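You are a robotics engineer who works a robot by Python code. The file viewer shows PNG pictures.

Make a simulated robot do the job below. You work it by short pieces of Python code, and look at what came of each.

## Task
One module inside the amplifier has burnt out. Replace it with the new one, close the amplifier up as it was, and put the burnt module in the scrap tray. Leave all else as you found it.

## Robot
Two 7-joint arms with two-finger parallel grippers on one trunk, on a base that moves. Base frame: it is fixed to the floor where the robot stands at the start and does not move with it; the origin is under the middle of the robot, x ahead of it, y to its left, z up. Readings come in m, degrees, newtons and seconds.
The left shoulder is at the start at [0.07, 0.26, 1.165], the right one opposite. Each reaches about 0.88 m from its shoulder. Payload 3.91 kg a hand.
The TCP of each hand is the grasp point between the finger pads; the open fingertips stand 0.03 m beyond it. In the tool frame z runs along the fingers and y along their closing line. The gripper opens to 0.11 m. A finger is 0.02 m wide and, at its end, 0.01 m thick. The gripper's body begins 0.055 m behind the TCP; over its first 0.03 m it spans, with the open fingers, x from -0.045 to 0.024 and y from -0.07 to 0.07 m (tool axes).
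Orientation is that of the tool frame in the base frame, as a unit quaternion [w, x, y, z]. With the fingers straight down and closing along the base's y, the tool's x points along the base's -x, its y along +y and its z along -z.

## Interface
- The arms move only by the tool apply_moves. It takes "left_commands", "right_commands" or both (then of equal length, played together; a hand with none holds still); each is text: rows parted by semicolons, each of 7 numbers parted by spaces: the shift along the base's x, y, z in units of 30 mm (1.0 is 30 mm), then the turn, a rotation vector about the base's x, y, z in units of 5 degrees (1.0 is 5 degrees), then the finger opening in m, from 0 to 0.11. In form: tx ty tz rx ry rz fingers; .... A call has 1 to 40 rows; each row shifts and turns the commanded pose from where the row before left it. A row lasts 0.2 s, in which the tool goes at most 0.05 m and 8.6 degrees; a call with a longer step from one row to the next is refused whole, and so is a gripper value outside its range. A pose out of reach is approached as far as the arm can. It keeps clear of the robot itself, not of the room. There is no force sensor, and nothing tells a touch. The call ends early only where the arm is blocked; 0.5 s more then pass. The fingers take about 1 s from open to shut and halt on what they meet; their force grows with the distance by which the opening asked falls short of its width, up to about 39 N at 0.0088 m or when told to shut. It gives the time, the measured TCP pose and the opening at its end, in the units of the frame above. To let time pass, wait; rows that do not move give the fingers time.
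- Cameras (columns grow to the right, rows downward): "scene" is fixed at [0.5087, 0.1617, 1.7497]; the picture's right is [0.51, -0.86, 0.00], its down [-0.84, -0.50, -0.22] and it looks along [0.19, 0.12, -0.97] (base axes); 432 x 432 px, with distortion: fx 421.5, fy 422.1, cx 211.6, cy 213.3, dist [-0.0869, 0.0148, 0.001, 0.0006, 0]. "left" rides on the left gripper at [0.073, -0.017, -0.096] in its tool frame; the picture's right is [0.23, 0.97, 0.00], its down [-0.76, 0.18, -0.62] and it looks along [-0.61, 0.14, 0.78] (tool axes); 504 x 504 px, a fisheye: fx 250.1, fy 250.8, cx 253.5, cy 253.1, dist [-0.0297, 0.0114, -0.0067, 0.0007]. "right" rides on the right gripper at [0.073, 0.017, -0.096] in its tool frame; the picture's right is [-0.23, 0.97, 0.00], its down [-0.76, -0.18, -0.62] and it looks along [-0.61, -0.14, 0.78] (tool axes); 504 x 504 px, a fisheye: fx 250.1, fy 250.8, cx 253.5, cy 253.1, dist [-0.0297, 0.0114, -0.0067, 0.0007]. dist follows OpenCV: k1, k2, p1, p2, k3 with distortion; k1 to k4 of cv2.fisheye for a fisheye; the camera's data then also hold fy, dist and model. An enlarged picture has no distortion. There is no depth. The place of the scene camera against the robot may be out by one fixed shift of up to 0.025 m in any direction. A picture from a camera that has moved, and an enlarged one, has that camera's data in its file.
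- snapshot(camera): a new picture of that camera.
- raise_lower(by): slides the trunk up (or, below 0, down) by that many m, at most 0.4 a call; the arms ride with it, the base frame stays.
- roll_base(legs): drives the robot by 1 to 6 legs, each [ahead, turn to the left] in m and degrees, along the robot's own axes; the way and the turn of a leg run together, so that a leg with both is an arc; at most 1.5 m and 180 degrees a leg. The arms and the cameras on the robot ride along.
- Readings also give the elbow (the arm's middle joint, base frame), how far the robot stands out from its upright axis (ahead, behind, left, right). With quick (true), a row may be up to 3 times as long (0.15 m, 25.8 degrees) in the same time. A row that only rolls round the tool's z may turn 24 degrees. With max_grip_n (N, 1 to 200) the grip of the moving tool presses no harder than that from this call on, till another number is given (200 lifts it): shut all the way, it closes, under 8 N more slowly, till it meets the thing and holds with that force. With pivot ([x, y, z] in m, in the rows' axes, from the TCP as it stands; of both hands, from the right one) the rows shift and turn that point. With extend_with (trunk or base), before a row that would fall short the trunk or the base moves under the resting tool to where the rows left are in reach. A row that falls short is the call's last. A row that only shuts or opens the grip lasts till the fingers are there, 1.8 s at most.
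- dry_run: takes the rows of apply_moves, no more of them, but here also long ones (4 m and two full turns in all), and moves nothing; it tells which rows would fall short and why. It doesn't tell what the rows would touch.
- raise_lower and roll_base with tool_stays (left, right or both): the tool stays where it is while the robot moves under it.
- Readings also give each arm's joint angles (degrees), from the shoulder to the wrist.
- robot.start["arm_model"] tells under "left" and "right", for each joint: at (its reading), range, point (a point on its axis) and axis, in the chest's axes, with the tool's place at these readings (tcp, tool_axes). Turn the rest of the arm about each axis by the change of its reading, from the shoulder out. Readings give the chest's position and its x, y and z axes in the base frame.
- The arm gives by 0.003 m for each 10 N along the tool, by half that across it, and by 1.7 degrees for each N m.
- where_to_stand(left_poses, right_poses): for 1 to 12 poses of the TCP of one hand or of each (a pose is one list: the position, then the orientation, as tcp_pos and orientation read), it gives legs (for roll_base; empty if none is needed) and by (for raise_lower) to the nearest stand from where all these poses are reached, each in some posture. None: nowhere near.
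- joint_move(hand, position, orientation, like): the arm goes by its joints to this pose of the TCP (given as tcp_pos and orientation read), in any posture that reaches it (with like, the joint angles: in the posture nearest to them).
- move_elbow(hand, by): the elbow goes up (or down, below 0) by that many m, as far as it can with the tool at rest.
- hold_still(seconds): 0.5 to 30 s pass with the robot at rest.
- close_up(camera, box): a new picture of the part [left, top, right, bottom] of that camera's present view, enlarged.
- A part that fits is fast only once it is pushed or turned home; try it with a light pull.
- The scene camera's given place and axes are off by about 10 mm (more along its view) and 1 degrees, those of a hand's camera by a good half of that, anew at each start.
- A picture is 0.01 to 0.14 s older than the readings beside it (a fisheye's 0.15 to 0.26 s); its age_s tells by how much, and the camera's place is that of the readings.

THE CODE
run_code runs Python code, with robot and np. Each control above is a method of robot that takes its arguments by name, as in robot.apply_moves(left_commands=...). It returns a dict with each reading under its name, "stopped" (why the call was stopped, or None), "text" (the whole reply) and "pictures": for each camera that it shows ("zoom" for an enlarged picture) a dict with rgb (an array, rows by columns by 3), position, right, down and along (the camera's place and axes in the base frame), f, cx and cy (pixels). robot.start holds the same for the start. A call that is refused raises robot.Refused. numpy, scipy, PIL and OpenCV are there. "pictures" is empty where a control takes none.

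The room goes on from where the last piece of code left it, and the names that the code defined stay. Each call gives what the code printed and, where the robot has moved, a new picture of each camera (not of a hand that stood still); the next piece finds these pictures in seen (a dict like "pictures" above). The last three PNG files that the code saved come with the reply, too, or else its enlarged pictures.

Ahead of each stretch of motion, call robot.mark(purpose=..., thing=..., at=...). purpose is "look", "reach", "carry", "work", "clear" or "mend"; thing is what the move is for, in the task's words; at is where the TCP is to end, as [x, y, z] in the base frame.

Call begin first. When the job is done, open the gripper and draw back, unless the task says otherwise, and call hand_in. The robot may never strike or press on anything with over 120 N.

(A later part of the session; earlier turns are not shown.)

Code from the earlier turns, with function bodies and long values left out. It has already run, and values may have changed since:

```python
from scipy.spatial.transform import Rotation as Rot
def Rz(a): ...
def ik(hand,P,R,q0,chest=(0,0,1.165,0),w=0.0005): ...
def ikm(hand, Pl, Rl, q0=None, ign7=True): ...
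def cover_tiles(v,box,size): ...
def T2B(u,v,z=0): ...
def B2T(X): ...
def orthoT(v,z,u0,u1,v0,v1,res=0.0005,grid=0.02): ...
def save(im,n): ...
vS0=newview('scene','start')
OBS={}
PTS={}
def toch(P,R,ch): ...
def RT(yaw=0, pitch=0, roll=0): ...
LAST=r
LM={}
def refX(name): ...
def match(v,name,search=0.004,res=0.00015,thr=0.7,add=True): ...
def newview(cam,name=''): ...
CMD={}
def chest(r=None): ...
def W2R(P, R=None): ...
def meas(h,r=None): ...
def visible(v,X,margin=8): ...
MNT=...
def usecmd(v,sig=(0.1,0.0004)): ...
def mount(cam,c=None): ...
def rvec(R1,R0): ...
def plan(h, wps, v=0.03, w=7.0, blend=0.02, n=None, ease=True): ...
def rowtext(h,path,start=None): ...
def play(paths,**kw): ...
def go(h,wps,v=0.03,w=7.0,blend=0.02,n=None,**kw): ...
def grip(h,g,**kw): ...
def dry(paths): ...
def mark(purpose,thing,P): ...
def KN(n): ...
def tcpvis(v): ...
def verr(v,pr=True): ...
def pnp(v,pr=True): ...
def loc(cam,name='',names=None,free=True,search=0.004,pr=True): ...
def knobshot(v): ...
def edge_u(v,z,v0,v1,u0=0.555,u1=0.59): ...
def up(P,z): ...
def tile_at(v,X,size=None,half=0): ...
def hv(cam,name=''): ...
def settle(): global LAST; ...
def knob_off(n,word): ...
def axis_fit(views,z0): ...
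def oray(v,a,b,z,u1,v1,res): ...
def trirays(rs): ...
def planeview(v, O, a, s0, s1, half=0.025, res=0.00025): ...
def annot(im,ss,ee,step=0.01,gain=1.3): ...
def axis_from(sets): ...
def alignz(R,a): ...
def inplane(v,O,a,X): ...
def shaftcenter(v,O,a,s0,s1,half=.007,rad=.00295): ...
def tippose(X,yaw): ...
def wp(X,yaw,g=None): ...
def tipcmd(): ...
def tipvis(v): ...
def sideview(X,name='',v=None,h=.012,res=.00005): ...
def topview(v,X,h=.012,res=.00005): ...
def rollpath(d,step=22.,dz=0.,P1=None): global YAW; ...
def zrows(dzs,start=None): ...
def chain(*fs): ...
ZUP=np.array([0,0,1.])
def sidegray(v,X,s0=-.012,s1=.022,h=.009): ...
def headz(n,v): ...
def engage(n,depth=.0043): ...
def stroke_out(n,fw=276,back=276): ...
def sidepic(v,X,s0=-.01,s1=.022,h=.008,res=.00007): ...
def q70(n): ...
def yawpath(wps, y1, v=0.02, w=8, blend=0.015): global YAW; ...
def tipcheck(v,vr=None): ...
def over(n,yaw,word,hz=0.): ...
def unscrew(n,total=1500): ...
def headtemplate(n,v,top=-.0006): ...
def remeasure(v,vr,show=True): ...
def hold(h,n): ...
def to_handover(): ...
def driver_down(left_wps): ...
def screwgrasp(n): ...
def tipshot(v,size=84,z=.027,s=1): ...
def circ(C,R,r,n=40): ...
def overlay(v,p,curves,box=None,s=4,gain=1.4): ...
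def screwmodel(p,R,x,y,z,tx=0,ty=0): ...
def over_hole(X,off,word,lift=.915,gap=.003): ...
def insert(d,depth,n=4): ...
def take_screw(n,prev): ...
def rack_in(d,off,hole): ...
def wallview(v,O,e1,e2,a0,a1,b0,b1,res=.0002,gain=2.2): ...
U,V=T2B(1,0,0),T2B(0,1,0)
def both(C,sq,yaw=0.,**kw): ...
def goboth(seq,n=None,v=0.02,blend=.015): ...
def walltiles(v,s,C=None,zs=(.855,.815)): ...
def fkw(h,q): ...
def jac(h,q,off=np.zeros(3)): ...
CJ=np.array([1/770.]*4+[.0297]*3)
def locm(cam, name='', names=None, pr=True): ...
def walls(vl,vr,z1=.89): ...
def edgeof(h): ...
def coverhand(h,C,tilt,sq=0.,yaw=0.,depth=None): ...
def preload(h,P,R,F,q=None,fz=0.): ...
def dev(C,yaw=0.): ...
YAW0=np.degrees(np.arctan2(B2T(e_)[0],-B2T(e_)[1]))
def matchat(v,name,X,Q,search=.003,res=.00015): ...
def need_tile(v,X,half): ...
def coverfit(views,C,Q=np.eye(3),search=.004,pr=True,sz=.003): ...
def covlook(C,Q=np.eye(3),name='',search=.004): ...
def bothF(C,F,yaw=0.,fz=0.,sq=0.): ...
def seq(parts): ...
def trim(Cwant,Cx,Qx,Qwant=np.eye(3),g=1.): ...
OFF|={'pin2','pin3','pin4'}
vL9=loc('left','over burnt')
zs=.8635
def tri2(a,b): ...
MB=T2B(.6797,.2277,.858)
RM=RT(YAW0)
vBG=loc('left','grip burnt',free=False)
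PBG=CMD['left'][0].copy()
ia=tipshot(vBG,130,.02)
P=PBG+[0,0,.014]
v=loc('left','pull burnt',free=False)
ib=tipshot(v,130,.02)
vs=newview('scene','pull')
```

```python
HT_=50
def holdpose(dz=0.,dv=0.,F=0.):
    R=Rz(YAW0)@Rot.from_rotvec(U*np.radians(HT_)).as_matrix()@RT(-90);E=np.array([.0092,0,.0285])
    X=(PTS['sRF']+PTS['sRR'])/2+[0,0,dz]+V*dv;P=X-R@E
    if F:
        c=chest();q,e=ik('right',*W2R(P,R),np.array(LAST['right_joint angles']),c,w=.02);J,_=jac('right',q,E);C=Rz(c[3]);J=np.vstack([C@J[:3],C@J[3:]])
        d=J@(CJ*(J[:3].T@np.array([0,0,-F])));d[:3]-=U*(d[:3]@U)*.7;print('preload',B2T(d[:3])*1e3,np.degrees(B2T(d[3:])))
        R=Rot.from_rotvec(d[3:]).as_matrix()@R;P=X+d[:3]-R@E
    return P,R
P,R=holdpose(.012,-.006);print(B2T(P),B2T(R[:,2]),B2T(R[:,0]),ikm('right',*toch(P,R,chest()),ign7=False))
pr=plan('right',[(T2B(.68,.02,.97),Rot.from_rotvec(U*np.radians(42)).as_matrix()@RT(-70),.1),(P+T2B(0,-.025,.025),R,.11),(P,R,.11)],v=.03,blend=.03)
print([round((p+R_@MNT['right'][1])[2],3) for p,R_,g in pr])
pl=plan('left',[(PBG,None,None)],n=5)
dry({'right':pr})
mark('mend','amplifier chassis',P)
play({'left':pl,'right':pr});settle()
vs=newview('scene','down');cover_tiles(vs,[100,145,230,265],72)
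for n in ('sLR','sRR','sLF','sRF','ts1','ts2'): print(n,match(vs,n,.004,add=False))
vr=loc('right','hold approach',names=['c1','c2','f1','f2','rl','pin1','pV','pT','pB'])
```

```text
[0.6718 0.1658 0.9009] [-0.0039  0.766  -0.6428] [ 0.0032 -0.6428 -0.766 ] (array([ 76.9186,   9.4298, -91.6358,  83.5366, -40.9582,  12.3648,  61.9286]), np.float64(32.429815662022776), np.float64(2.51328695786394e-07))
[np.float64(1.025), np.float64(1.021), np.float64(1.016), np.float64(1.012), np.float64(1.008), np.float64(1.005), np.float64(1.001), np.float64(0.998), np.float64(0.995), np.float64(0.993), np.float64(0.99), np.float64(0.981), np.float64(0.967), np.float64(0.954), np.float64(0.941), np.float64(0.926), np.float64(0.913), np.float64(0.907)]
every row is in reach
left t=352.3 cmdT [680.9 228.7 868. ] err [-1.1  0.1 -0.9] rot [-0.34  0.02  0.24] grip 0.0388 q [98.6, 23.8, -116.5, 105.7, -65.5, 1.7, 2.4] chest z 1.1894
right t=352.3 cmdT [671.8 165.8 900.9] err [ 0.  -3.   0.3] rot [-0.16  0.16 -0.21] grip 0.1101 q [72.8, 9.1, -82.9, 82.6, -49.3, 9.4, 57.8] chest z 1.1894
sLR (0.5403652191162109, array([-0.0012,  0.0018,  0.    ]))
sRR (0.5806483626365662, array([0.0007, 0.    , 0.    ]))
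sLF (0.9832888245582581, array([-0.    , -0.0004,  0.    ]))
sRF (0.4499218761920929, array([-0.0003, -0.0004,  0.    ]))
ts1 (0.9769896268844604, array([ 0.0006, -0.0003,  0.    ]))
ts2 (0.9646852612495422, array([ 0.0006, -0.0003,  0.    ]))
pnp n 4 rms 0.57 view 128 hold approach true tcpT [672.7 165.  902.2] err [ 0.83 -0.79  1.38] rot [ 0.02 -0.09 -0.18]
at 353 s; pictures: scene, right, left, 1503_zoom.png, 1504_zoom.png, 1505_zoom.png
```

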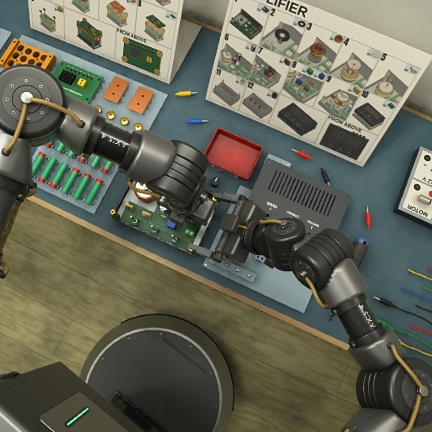

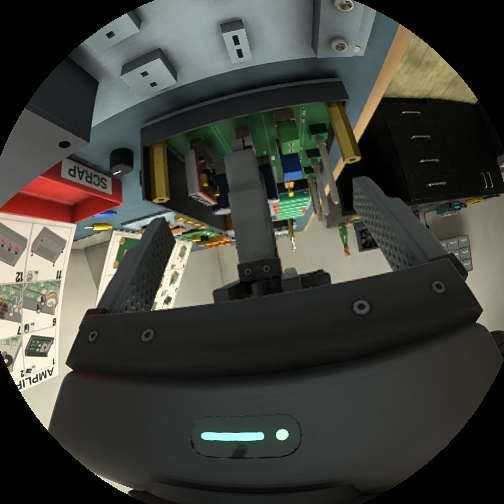

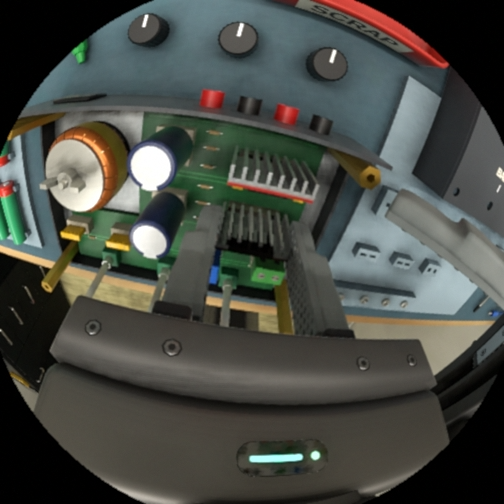

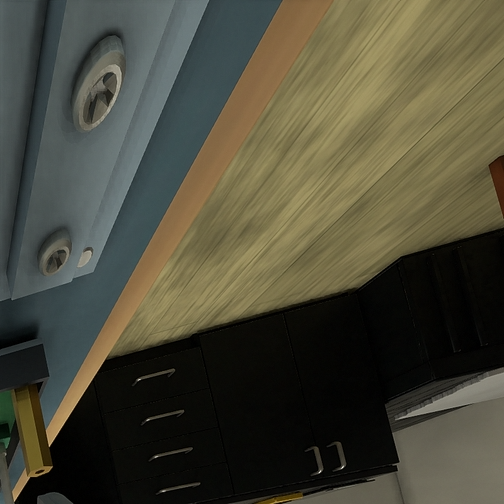

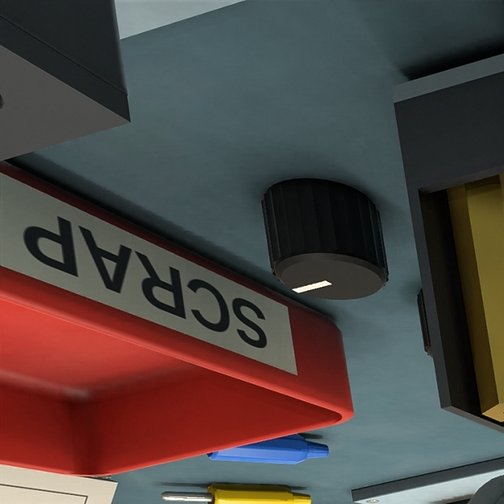

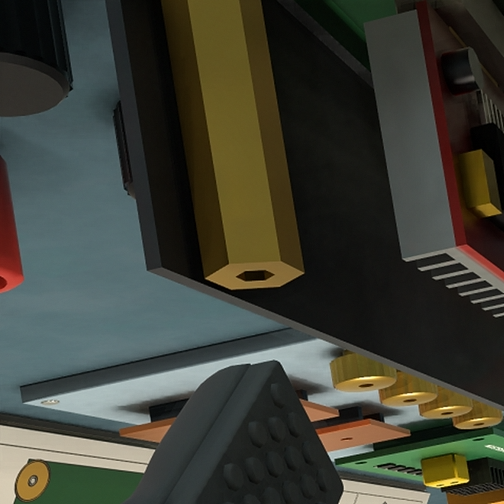

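```python
eR=vr.err.copy()
P0_,R0_=holdpose(0.0,0.0);P1_,R1_=holdpose(0,0.0005,9)
sv=CMD['right'];a=plan('right',[(P0_+[0,0,.004]-eR,R0_,None),(P0_-eR,R0_,None)],n=4,blend=.002);CMD['right']=a[-1][:2];a+=plan('right',[(P1_-eR,R1_,None)],n=4);CMD['right']=sv
mark('work','amplifier chassis',P0_)
play({'right':a});settle()
p,R=meas('right');print('edge',B2T(p+R@np.array([.0092,0,.0285])-(PTS['sRF']+PTS['sRR'])/2)*1e3,np.degrees(B2T(rvec(R,R0_))))
vr=locm('right','holding',names=['c1','c2','f1','f2','rl','pin1']);p,R=tcpvis(vr);print('edge',B2T(p+R@np.array([.0092,0,.0285])-(PTS['sRF']+PTS['sRR'])/2)*1e3)
vl=hv('left');save(np.hstack([tile_at(vr,PTS['sRR'],size=84)['rgb'],tile_at(vr,PTS['sRF'],size=84)['rgb'],tile_at(vl,PTS['sRR'],size=100)['rgb']]),'a.png')
```

```text
preload [ -1.575  -11.4412 -15.7948] [-3.3141  0.9617 -0.0594]
right t=354.8 cmdT [669.8 163.1 872.6] err [ 0.8 -4.3  8.1] rot [ 0.63 -0.44 -0.04] grip 0.1096 q [72.2, 8.4, -84.6, 80.9, -50.2, 8.4, 56.8] chest z 1.1881
edge [ -1.4355 -14.2313  -8.9841] [-2.6882  0.5204 -0.1035]
pnp n 4 rms 0.18 view 129 holding true tcpT [671.1 159.4 880.9] err [0.46 0.66 0.3 ] rot [ 0.06 -0.02 -0.09]
edge [ -0.9414 -13.5422  -8.6685]
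at 355 s; pictures: scene, right, a.png
```

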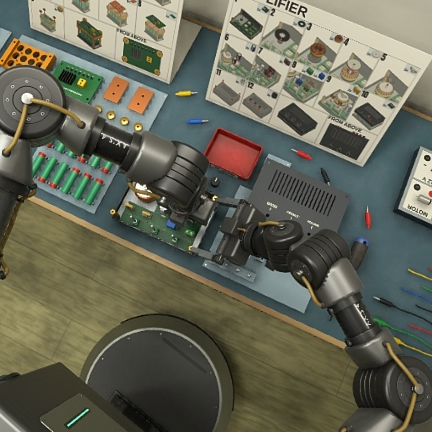

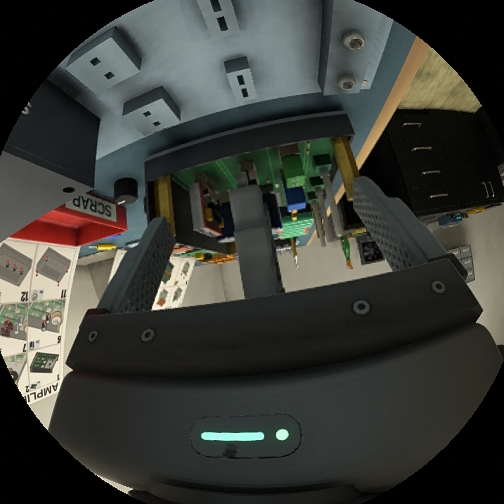

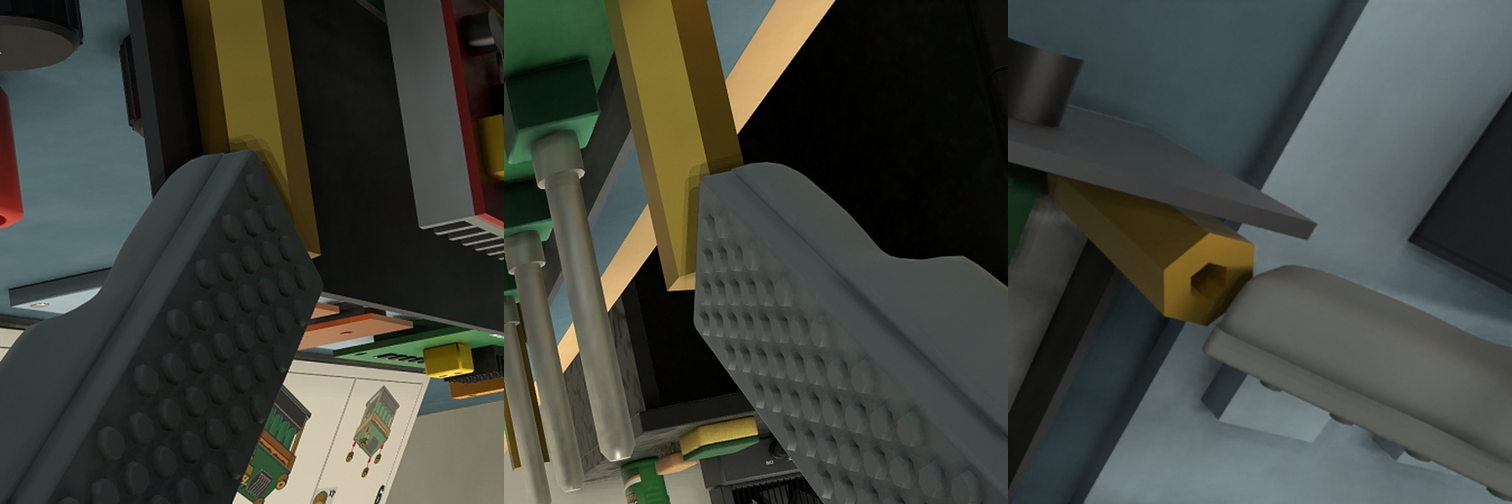

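```python
vs=newview('scene','held');cover_tiles(vs,[100,145,230,265],72)
for n in ('sLR','sRR','sLF','sRF','ts1','ts2'): print(n,match(vs,n,.004,add=False))
print(LAST['text'][:600])
save(orthoT(vs,zs,0.585,0.755,0.14,0.405,0.00025,0.01),'a.png')
```

```text
sLR (0.529811441898346, array([-0.0028, -0.0002,  0.    ]))
sRR (0.6848096251487732, array([0.0007, 0.0001, 0.    ]))
sLF (0.9833713173866272, array([ 0.    , -0.0004,  0.    ]))
sRF (0.6331607103347778, array([ 0.0006, -0.0002,  0.    ]))
ts1 (0.9744009375572205, array([ 0.0006, -0.0002,  0.    ]))
ts2 (0.9726213812828064, array([ 0.0006, -0.0003,  0.    ]))
t: 355.3
left_tcp_pos: [0.6481, 0.3062, 0.8671]
left_orientation: [0.0, 0.998, 0.063, 0.001]
left_grip_width: 0.0388
left_joint angles: [98.6, 23.7, -116.6, 105.7, -65.6, 1.4, 2.5]
left_elbow: [0.5949, 0.5165, 1.2282]
right_tcp_pos: [0.6475, 0.2359, 0.8806]
right_orientation: [-0.263, 0.684, -0.609, -0.303]
right_grip_width: 0.1096
right_joint angles: [72.2, 8.5, -84.6, 81.0, -50.1, 8.4, 56.8]
right_elbow: [0.5442, -0.1565, 1.074]
trunk travel left (down, up): [-0.699, 0.241]
robot x, y, heading: [0.1348, 0.1666, -4.7]
stands out: [0.591, 0.284, 0.459, 0.353]
chest position: [0.1382, 0.1625, 1
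at 355 s; pictures: a.png
```

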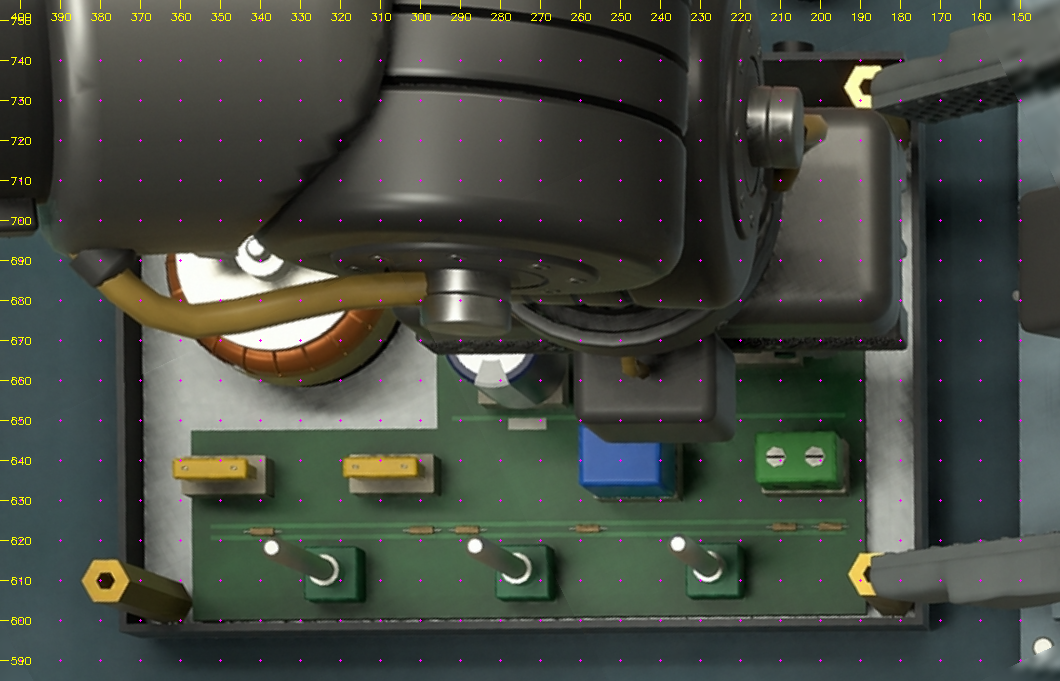

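```python
P=PBG+[0,0,.012];mark('work','burnt module',P)
go('left',[(P,None,None)],n=6);settle()
v=loc('left','pull burnt2',free=False,names=['pB','pT','pV','c1','c2','f1','f2','rl']);ib=tipshot(v,130,.02);save(np.hstack([ia,ib]),'a.png')
vs=newview('scene','pull2');cover_tiles(vs,[100,145,230,265],72)
for n in ('sLF','ts1','ts2'): print(n,match(vs,n,.005,add=False))
vr=newview('right','pull2');vr.cmd=meas('right');usecmd(vr);save(np.clip(tile_at(vr,T2B(.678,.21,.83),size=130)['rgb'][::-1,::-1]*1.5,0,255).astype(np.uint8),'b.png')
```

```text
left t=357.6 cmdT [680.9 228.7 880. ] err [-2.1 -0.8 -1.1] rot [0.01 0.11 0.35] grip 0.0388 q [99.7, 24.0, -116.0, 106.4, -66.5, 2.7, 2.9] chest z 1.1882
pnp n 6 rms 0.30 view 132 pull burnt2 true tcpT [679.  228.7 878.9] err [-1.9   0.06 -1.15] rot [0.   0.01 0.31]
sLF (0.9826619625091553, array([ 0.    , -0.0004,  0.    ]))
ts1 (0.9735674858093262, array([ 0.0006, -0.0002,  0.    ]))
ts2 (0.9727263450622559, array([ 0.0006, -0.0003,  0.    ]))
at 358 s; pictures: scene, left, a.png, b.png
```

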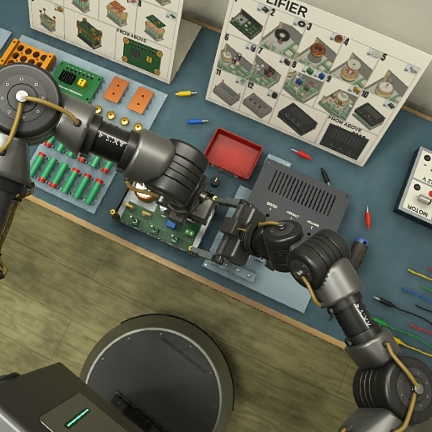

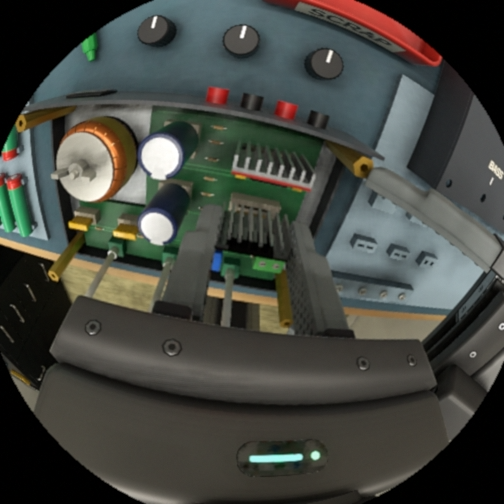

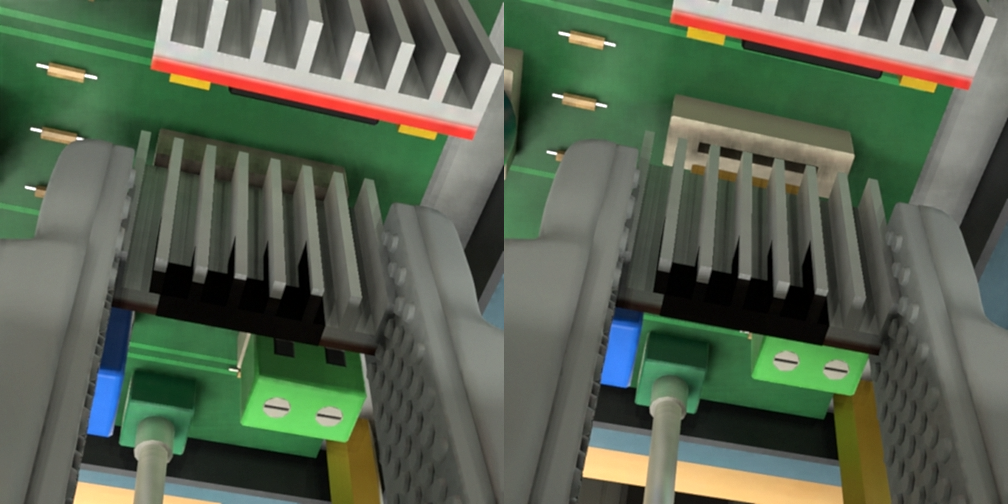

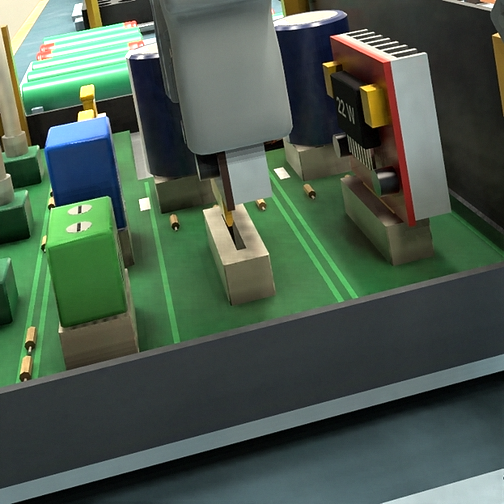

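```python
vr=locm('right','tab',names=['c1','c2','f1','f2','rl','pin1']);tile_at(vr,T2B(.677,.22,.828),size=84)
p,R=tcpvis(v);vPull=v
tile_at(v,T2B(.676,.2277,.823),size=84)
A=wallview(vr,T2B(0,.2155,0),U,ZUP,.66,.70,.81,.85,.00007,1.5)
B=np.clip(orthoT(v,.8225,.66,.70,.205,.25,.00007,.005)*1.5,0,255).astype(np.uint8)
save(np.hstack([A[:570],B[:570]]),'a.png');print(B2T(p))
```

```text
pnp n 4 rms 0.28 view 135 tab true tcpT [671.  159.5 880.8] err [0.41 0.74 0.2 ] rot [ 0.09 -0.04  0.16]
[0.679  0.2287 0.8789]
at 358 s; pictures: a.png
```

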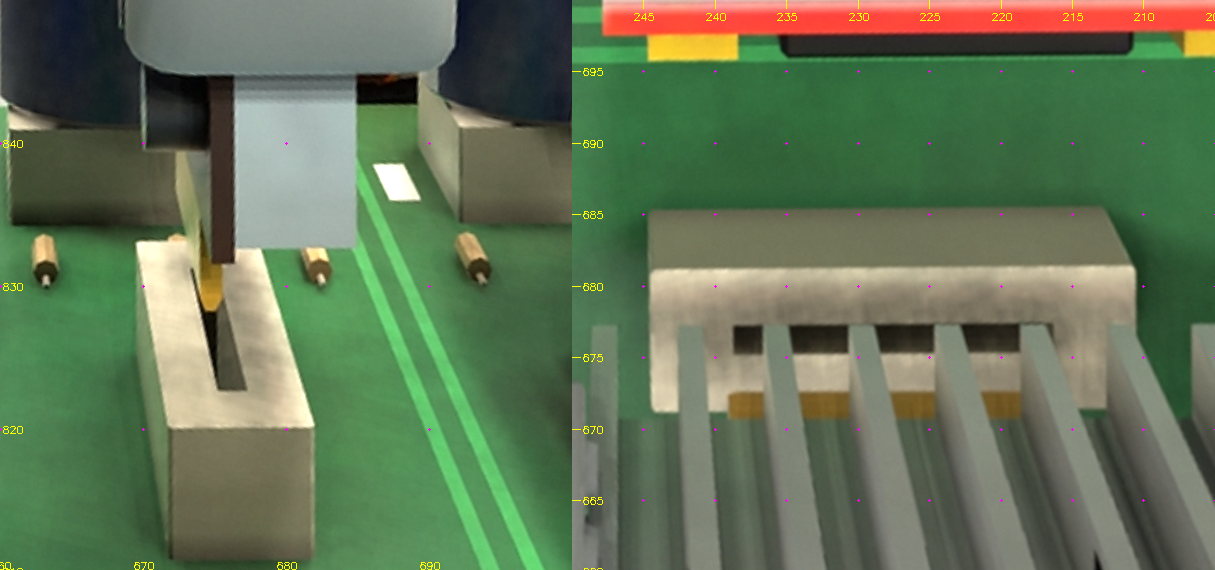

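```python
SLOT=T2B(.6762,.2276,.8226);TAB=np.array([-.0043,0,.0507])
Pr,Rr=CMD['right'];PW=T2B(.672,-.16,.95);RW=holdpose()[1]
pr=plan('right',[(Pr-Rr[:,2]*.03,RW,None),(T2B(.672,.06,.94),RW,None),(PW,RW,None)],v=.025,blend=.02)
Rt=RT(0,45);Xt=T2B(.882,.2025,.8065);Pt=Xt-Rt@TAB;print(B2T(Pt))
pl=plan('left',[(up(CMD['left'][0],.94),None,None),(up(Pt,.925),RT(0,35),None),(Pt+[0,0,.012],Rt,None)],v=.025,blend=.02)
print([(B2T(p+R_@TAB)*1e3).round().tolist() for p,R_,g in pl])
dry({'left':pl+[pl[-1]]*max(0,len(pr)-len(pl)),'right':pr+[pr[-1]]*max(0,len(pl)-len(pr))})
mark('carry','burnt module',Pt)
play({'left':pl,'right':pr});settle()
v=hv('left','over tray');save(tipshot(v,300,.04),'a.png')
```

```text
[0.8492 0.2025 0.8454]
[[677.0, 229.0, 841.0], [677.0, 229.0, 865.0], [681.0, 228.0, 884.0], [704.0, 225.0, 887.0], [732.0, 221.0, 885.0], [760.0, 218.0, 884.0], [788.0, 214.0, 882.0], [815.0, 210.0, 882.0], [843.0, 207.0, 881.0], [867.0, 204.0, 878.0], [877.0, 203.0, 863.0], [880.0, 202.0, 840.0], [881.0, 202.0, 826.0], [882.0, 202.0, 818.0]]
every row is in reach
left t=362.3 cmdT [849.2 202.5 857.4] err [-1.7 -0.6 -2.5] rot [0.03 0.09 0.14] grip 0.0388 q [93.0, 17.2, -123.1, 90.7, -53.1, -42.4, -6.6] chest z 1.1858
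right t=362.3 cmdT [ 672. -160.  950.] err [-1.  -1.1  3.7] rot [-0.23  0.24 -0.18] grip 0.1099 q [83.4, 41.7, -86.3, 80.6, -62.2, 38.8, 35.6] chest z 1.1858
at 363 s; pictures: scene, right, left, a.png
```

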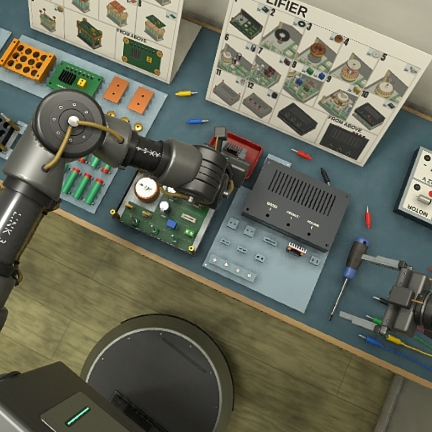

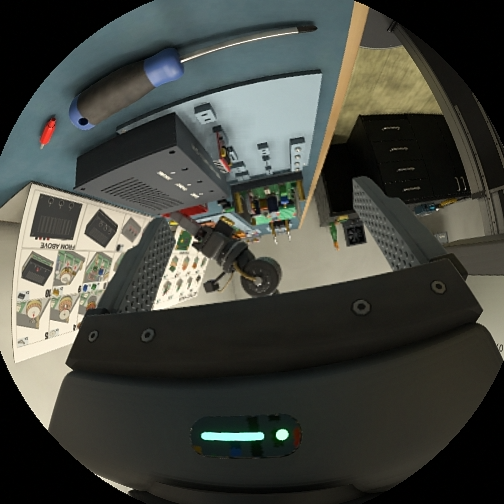

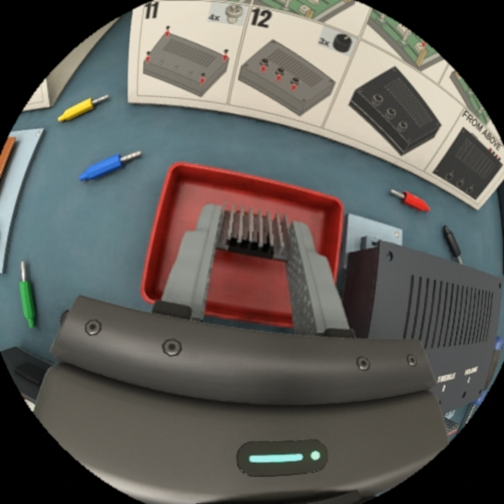

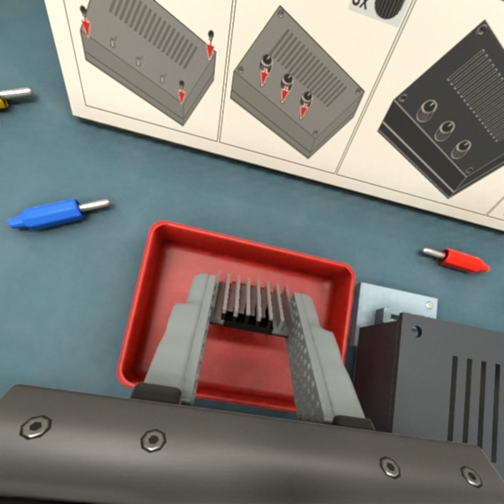

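```python
vr=hv('right','side');save(np.clip(tile_at(vr,T2B(.77,.2,.89),size=110)['rgb'][::-1,::-1]*1.3,0,255).astype(np.uint8),'a.png')
go('left',[(Pt+[0,0,.001],None,None)],n=3)
mark('clear','burnt module',Pt)
grip('left',0.058);settle()
v=hv('left','released');save(tipshot(v,220,.04),'b.png')
```

```text
left t=363.9 cmdT [849.2 202.5 846.4] err [-1.7 -2.3 -2.3] rot [0.03 0.09 0.14] grip 0.0388 q [91.9, 16.8, -123.4, 89.9, -52.1, -43.0, -7.1] chest z 1.1858
left t=364.7 cmdT [849.2 202.5 846.4] err [-1.6 -2.4 -2.5] rot [0.03 0.09 0.14] grip 0.0578 q [91.9, 16.8, -123.4, 89.9, -52.1, -43.0, -7.1] chest z 1.1858
at 365 s; pictures: scene, left, a.png, b.png
```

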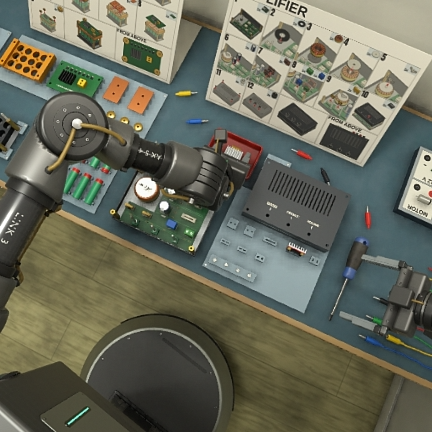

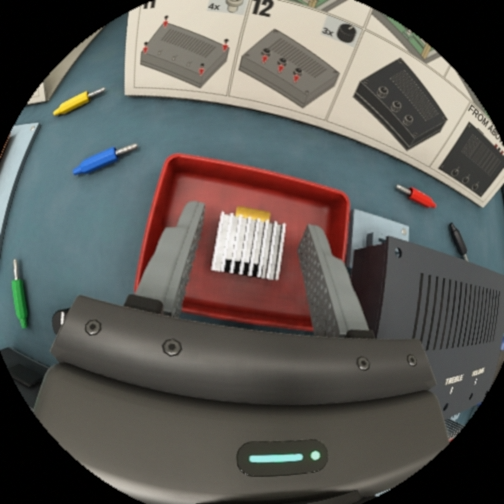

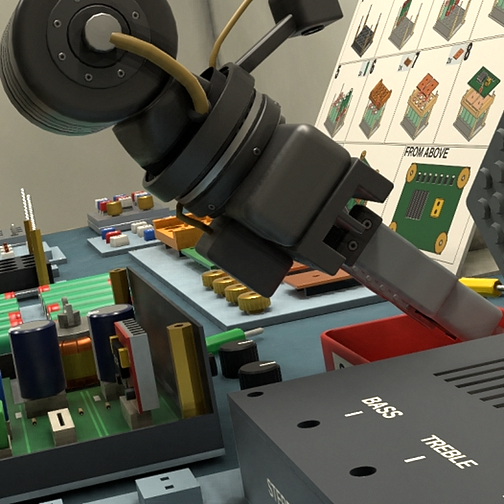

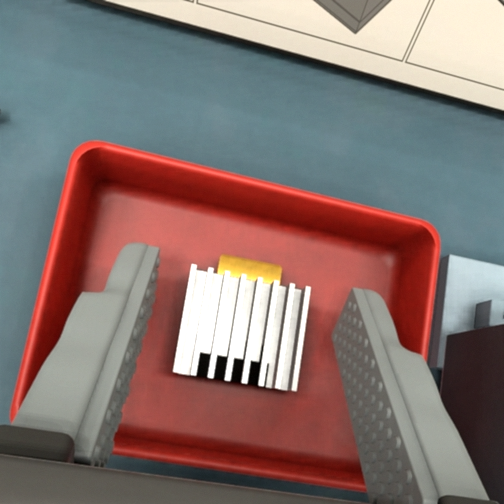

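```python
MN=T2B(.7123,-.0211,.8518)
P=up(MN,.897)+T2B(.0015,.0008,.001)
pl=plan('left',[(CMD['left'][0]+T2B(-.03,0,.06),RT(0,35),None),(T2B(.74,.06,.935),RT(YAW0,8),.052),(up(P,.925),RM,.052),(P,RM,.052)],v=.025,blend=.025)
dry({'left':pl})
mark('reach','new module',up(MN,.861))
play({'left':pl});settle()
OFF|={'cp1','cp2','ts1','ts2','sLR','sRR','sLF','sRF'}
v=loc('left','over new');cover_tiles(v,[200,130,320,250],84);vNew0=v
vs=newview('scene','new');tile_at(vs,MN)
save(np.hstack([orthoT(w,.8518,0.69,0.735,-.05,.008,0.00012,0.005) for w in (vS0,v)]),'a.png')
```

```text
every row is in reach
left t=368.9 cmdT [713.8 -20.3 898. ] err [-1.9 -0.6 -3.4] rot [-0.01 -0.11  0.12] grip 0.0518 q [97.2, -16.6, -118.2, 53.0, -69.0, 23.4, -6.0] chest z 1.1908
pnp n 5 rms 0.39 view 139 over new true tcpT [713.2 -19.9 896.1] err [-0.59  0.45 -1.85] rot [-0.08 -0.13  0.03]
at 369 s; pictures: scene, left, a.png
```

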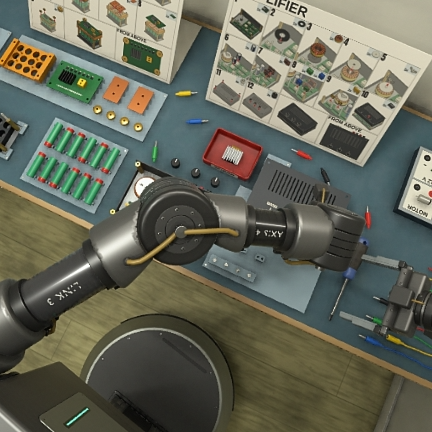

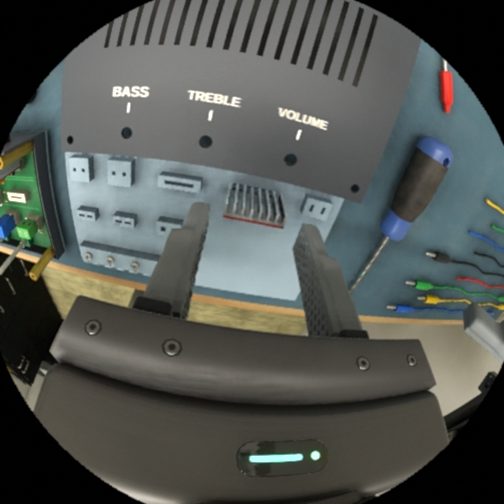

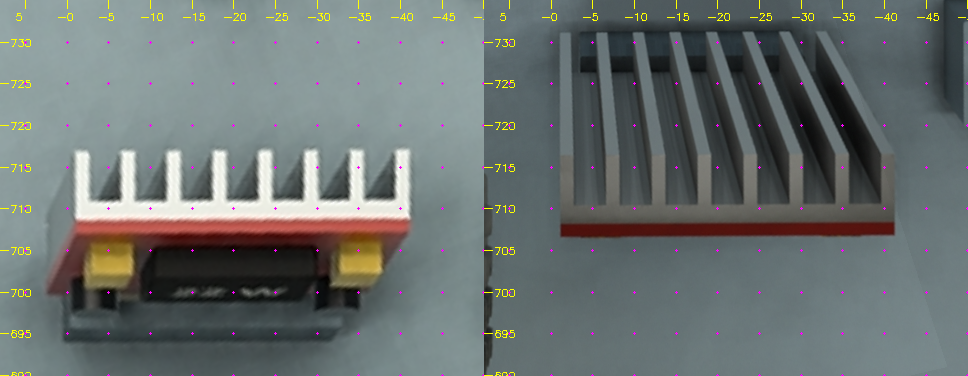

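```python
MN=T2B(.7119,-.0211,.8526)
P=up(MN,.8619)-T2B(-.0008,.0002,-.0013);mark('reach','new module',P)
go('left',[(P,RM,None)],v=.015)
grip('left',0.0)
vNG=loc('left','grip new',free=False);p,R=tcpvis(vNG);print('module centre in tool',R.T@(MN-p)*1e3);ib=tipshot(vNG,130,.02)
P2=P+[0,0,.014];mark('work','new module',P2)
go('left',[(P2,None,None)],n=6);settle()
v=loc('left','lift new',free=False);ic=tipshot(v,130,.02);save(np.hstack([ia,ib,ic]),'a.png')
```

```text
left t=370.7 cmdT [712.7 -21.3 863.2] err [-1.5  1.4 -2.8] rot [-0.11  0.01  0.12] grip 0.0518 q [93.3, -17.4, -120.0, 50.7, -66.9, 21.6, -6.4] chest z 1.1908
left t=371.7 cmdT [712.7 -21.3 863.2] err [-1.3  0.7 -1.1] rot [0.   0.   0.12] grip 0.0386 q [93.4, -17.6, -120.2, 50.3, -67.0, 22.0, -6.6] chest z 1.1908
pnp n 6 rms 0.14 view 141 grip new true tcpT [712.3 -20.3 862. ] err [-0.41  0.96 -1.19] rot [-0.06 -0.06  0.11]
module centre in tool [-0.4091  0.7464  9.4093]
left t=373.2 cmdT [712.7 -21.3 877.2] err [-0.4 -0.6 -3.7] rot [0.   0.   0.12] grip 0.0386 q [94.7, -17.5, -119.3, 51.0, -67.9, 22.6, -6.4] chest z 1.1908
pnp n 6 rms 0.09 view 142 lift new true tcpT [712.2 -21.9 875. ] err [-0.52 -0.63 -2.2 ] rot [-0.1  -0.04  0.12]
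at 374 s; pictures: scene, left, a.png
```

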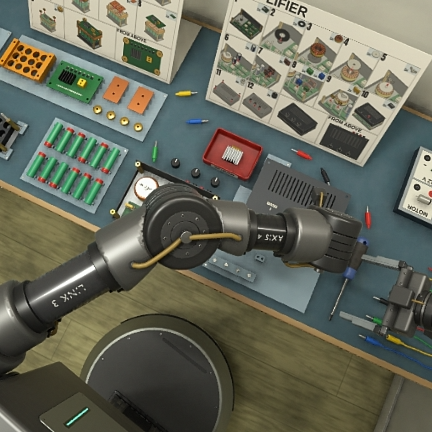

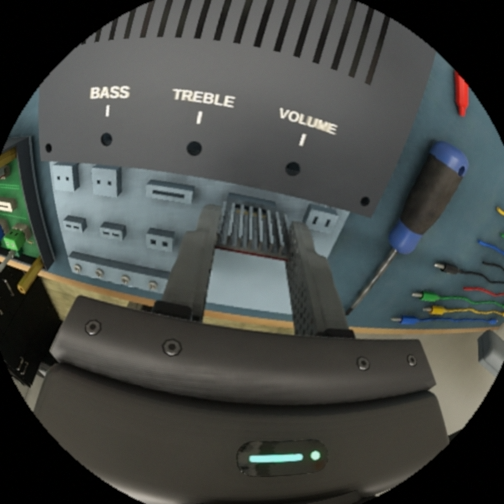

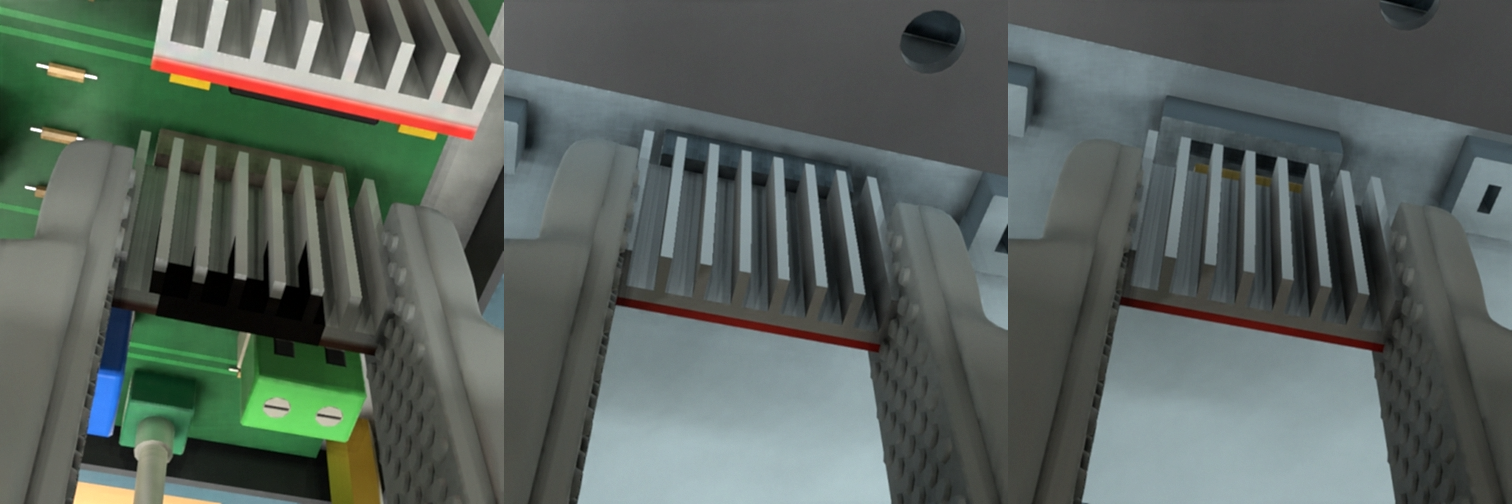

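```python
for n,dd in dict(sLF=(0,-.4),sRF=(.6,-.3),sRR=(.7,.05),sLR=(.1,0),ts1=(.6,-.25),ts2=(.6,-.28),cp1=(.35,-.2),cp2=(.35,-.05)).items(): PTS[n]=PTS[n]+T2B(*dd)/1e3
OFF-={'sLR','sRR','sLF','sRF','ts1','ts2'}
RI=RT(YAW0+.15)
P=SLOT+[0,0,.0035]-RI@TAB+T2B(.0013,.0005,.0012)
mark('carry','new module',P-[0,0,.01])
go('left',[(up(CMD['left'][0],.92),None,None),(up(P,.925),RI,None),(P,RI,None)],v=.022,blend=.02);settle()
def slotlook():
    v=loc('left','over slot');p,R=tcpvis(v);d=p+R@TAB-SLOT;print('tab - slot',B2T(d)*1e3)
    tile_at(v,SLOT,size=84);vr=hv('right','slot');tile_at(vr,SLOT,size=84)
    A=wallview(vr,T2B(0,.2165,0),U,ZUP,.66,.70,.81,.85,.00007,1.5)
    B=np.clip(orthoT(v,.8225,.66,.70,.205,.25,.00007,.005)*1.5,0,255).astype(np.uint8)
    save(np.hstack([A[:570],B[:570]]),'a.png');return v,d
v,d=slotlook()
```

```text
left t=377.8 cmdT [681.8 228.1 878. ] err [-1.1  0.2 -1.7] rot [ 0.    0.   -0.03] grip 0.0386 q [98.0, 24.4, -114.2, 105.3, -67.9, 1.7, 1.6] chest z 1.1931
pnp n 12 rms 0.60 view 143 over slot true tcpT [682.4 228.8 876.9] err [ 0.59  0.7  -1.12] rot [-0.04 -0.02 -0.06]
tab - slot [1.9114 1.1762 3.5833]
at 378 s; pictures: scene, left, a.png
```

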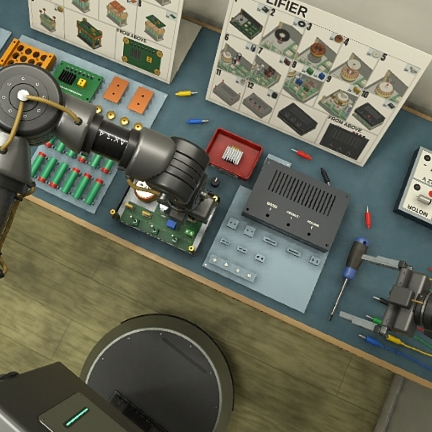

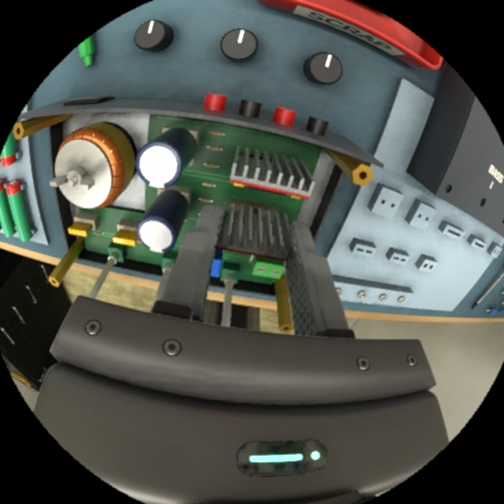

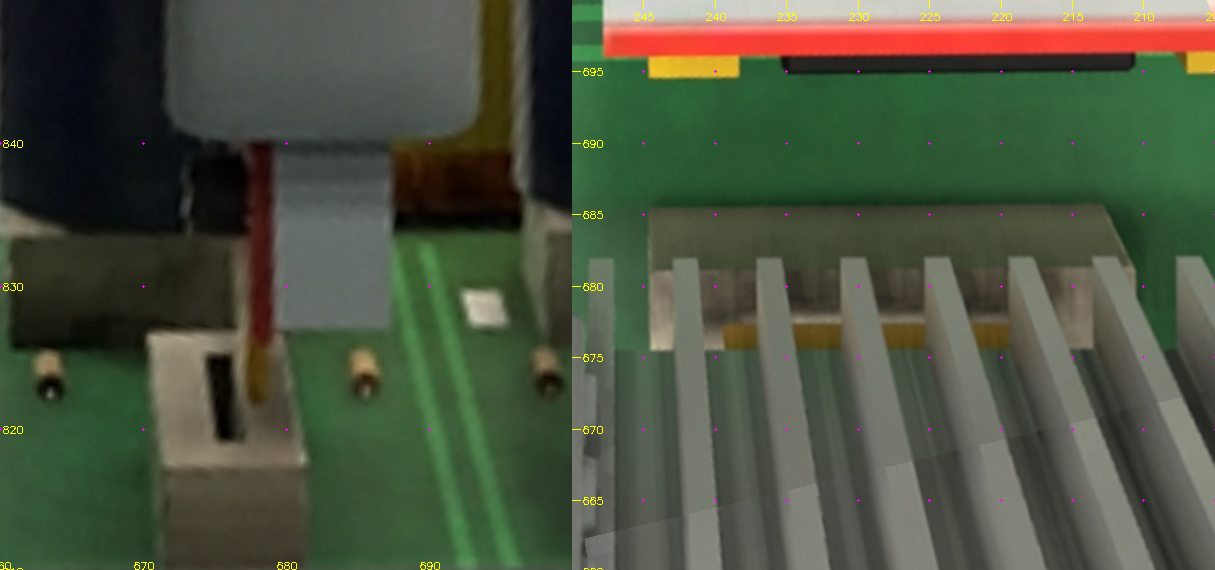

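```python
P=CMD['left'][0]+T2B(-.0015,-.0008,-.001)
go('left',[(P,None,None)],n=2);settle()
v,d=slotlook()
```

```text
left t=378.9 cmdT [680.3 227.3 877. ] err [ 0.   0.5 -1.9] rot [-0.01 -0.11 -0.03] grip 0.0386 q [97.9, 24.2, -114.2, 105.6, -67.9, 1.5, 2.0] chest z 1.1931
pnp n 11 rms 0.62 view 145 over slot true tcpT [680.7 227.8 875.6] err [ 0.42  0.43 -1.4 ] rot [-0.01 -0.02 -0.05]
tab - slot [0.2312 0.1228 2.3025]
at 379 s; pictures: scene, a.png
```

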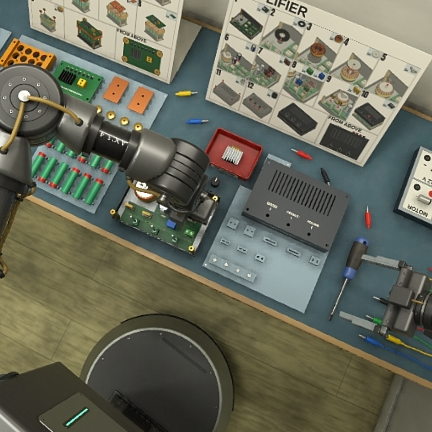

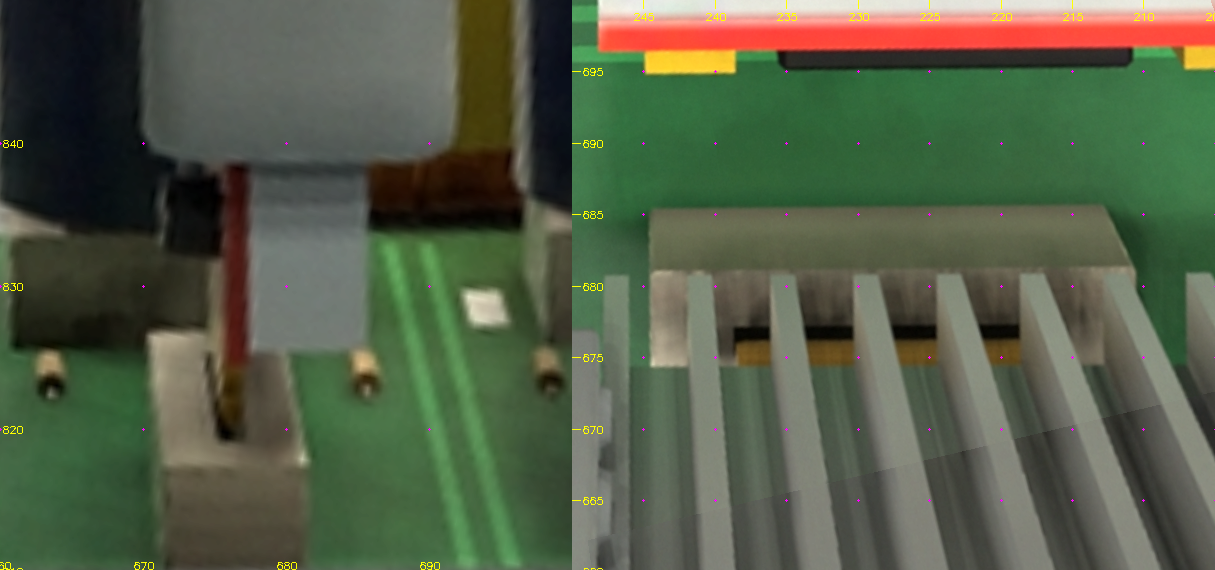

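```python
P=CMD['left'][0]+T2B(-.0001,-.0001,-.0045);mark('work','new module',P-[0,0,.004])
go('left',[(P,None,None)],n=4);settle()
v,d=slotlook()
```

```text
left t=380.5 cmdT [680.2 227.2 872.5] err [0.2 0.7 0. ] rot [-0.13 -0.22 -0.14] grip 0.0386 q [97.6, 24.1, -114.2, 105.7, -67.8, 0.9, 2.1] chest z 1.1932
pnp n 11 rms 0.58 view 147 over slot true tcpT [680.5 227.1 873.6] err [ 0.33 -0.18  1.15] rot [ 0.07 -0.21  0.  ]
tab - slot [ 0.2087 -0.5104  0.3328]
at 381 s; pictures: scene, a.png
```

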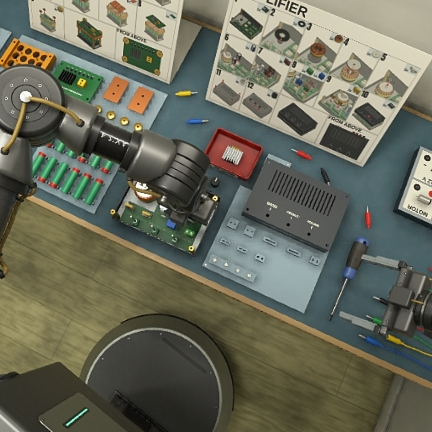

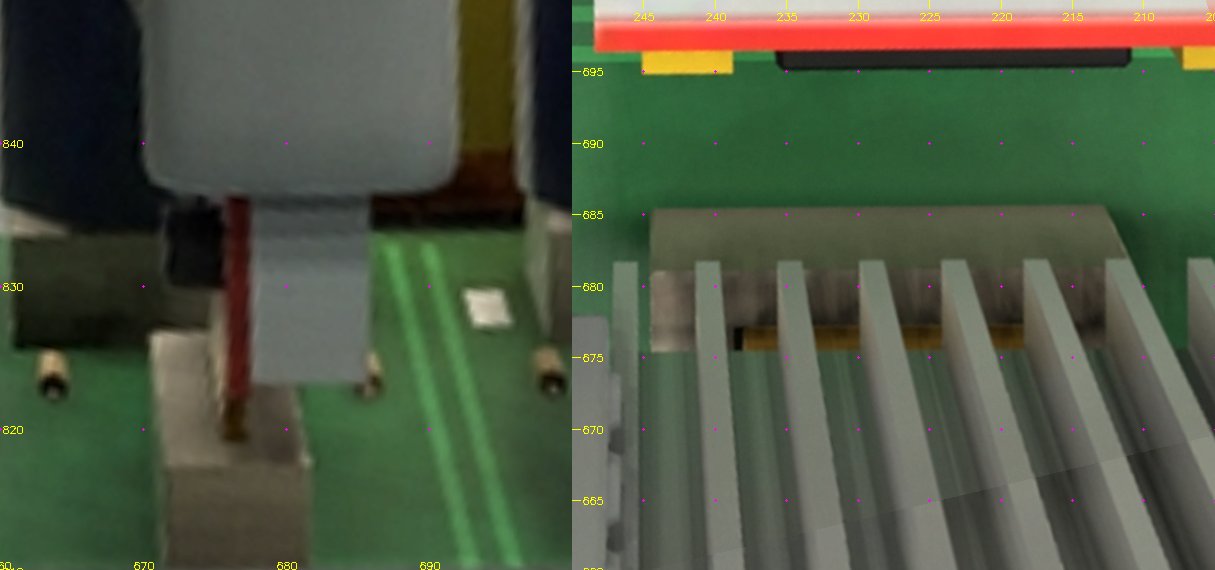

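```python
P=CMD['left'][0]+T2B(-.0001,.0004,-.008)
go('left',[(P,None,None)],n=6);settle()
v,d=slotlook();save(np.hstack([ia,tipshot(v,130,.02)]),'b.png')
```

```text
left t=382.6 cmdT [680.1 227.6 864.5] err [-0.4 -0.4  2.8] rot [ 0.1  -0.24 -0.14] grip 0.0386 q [96.9, 23.9, -114.4, 104.9, -67.7, 0.5, 1.7] chest z 1.1925
pnp n 10 rms 0.61 view 149 over slot true tcpT [680.5 227.2 867.9] err [ 0.36 -0.45  3.41] rot [ 0.13 -0.24 -0.  ]
tab - slot [ 0.1728 -0.3387 -5.4114]
at 383 s; pictures: scene, left, a.png, b.png
```

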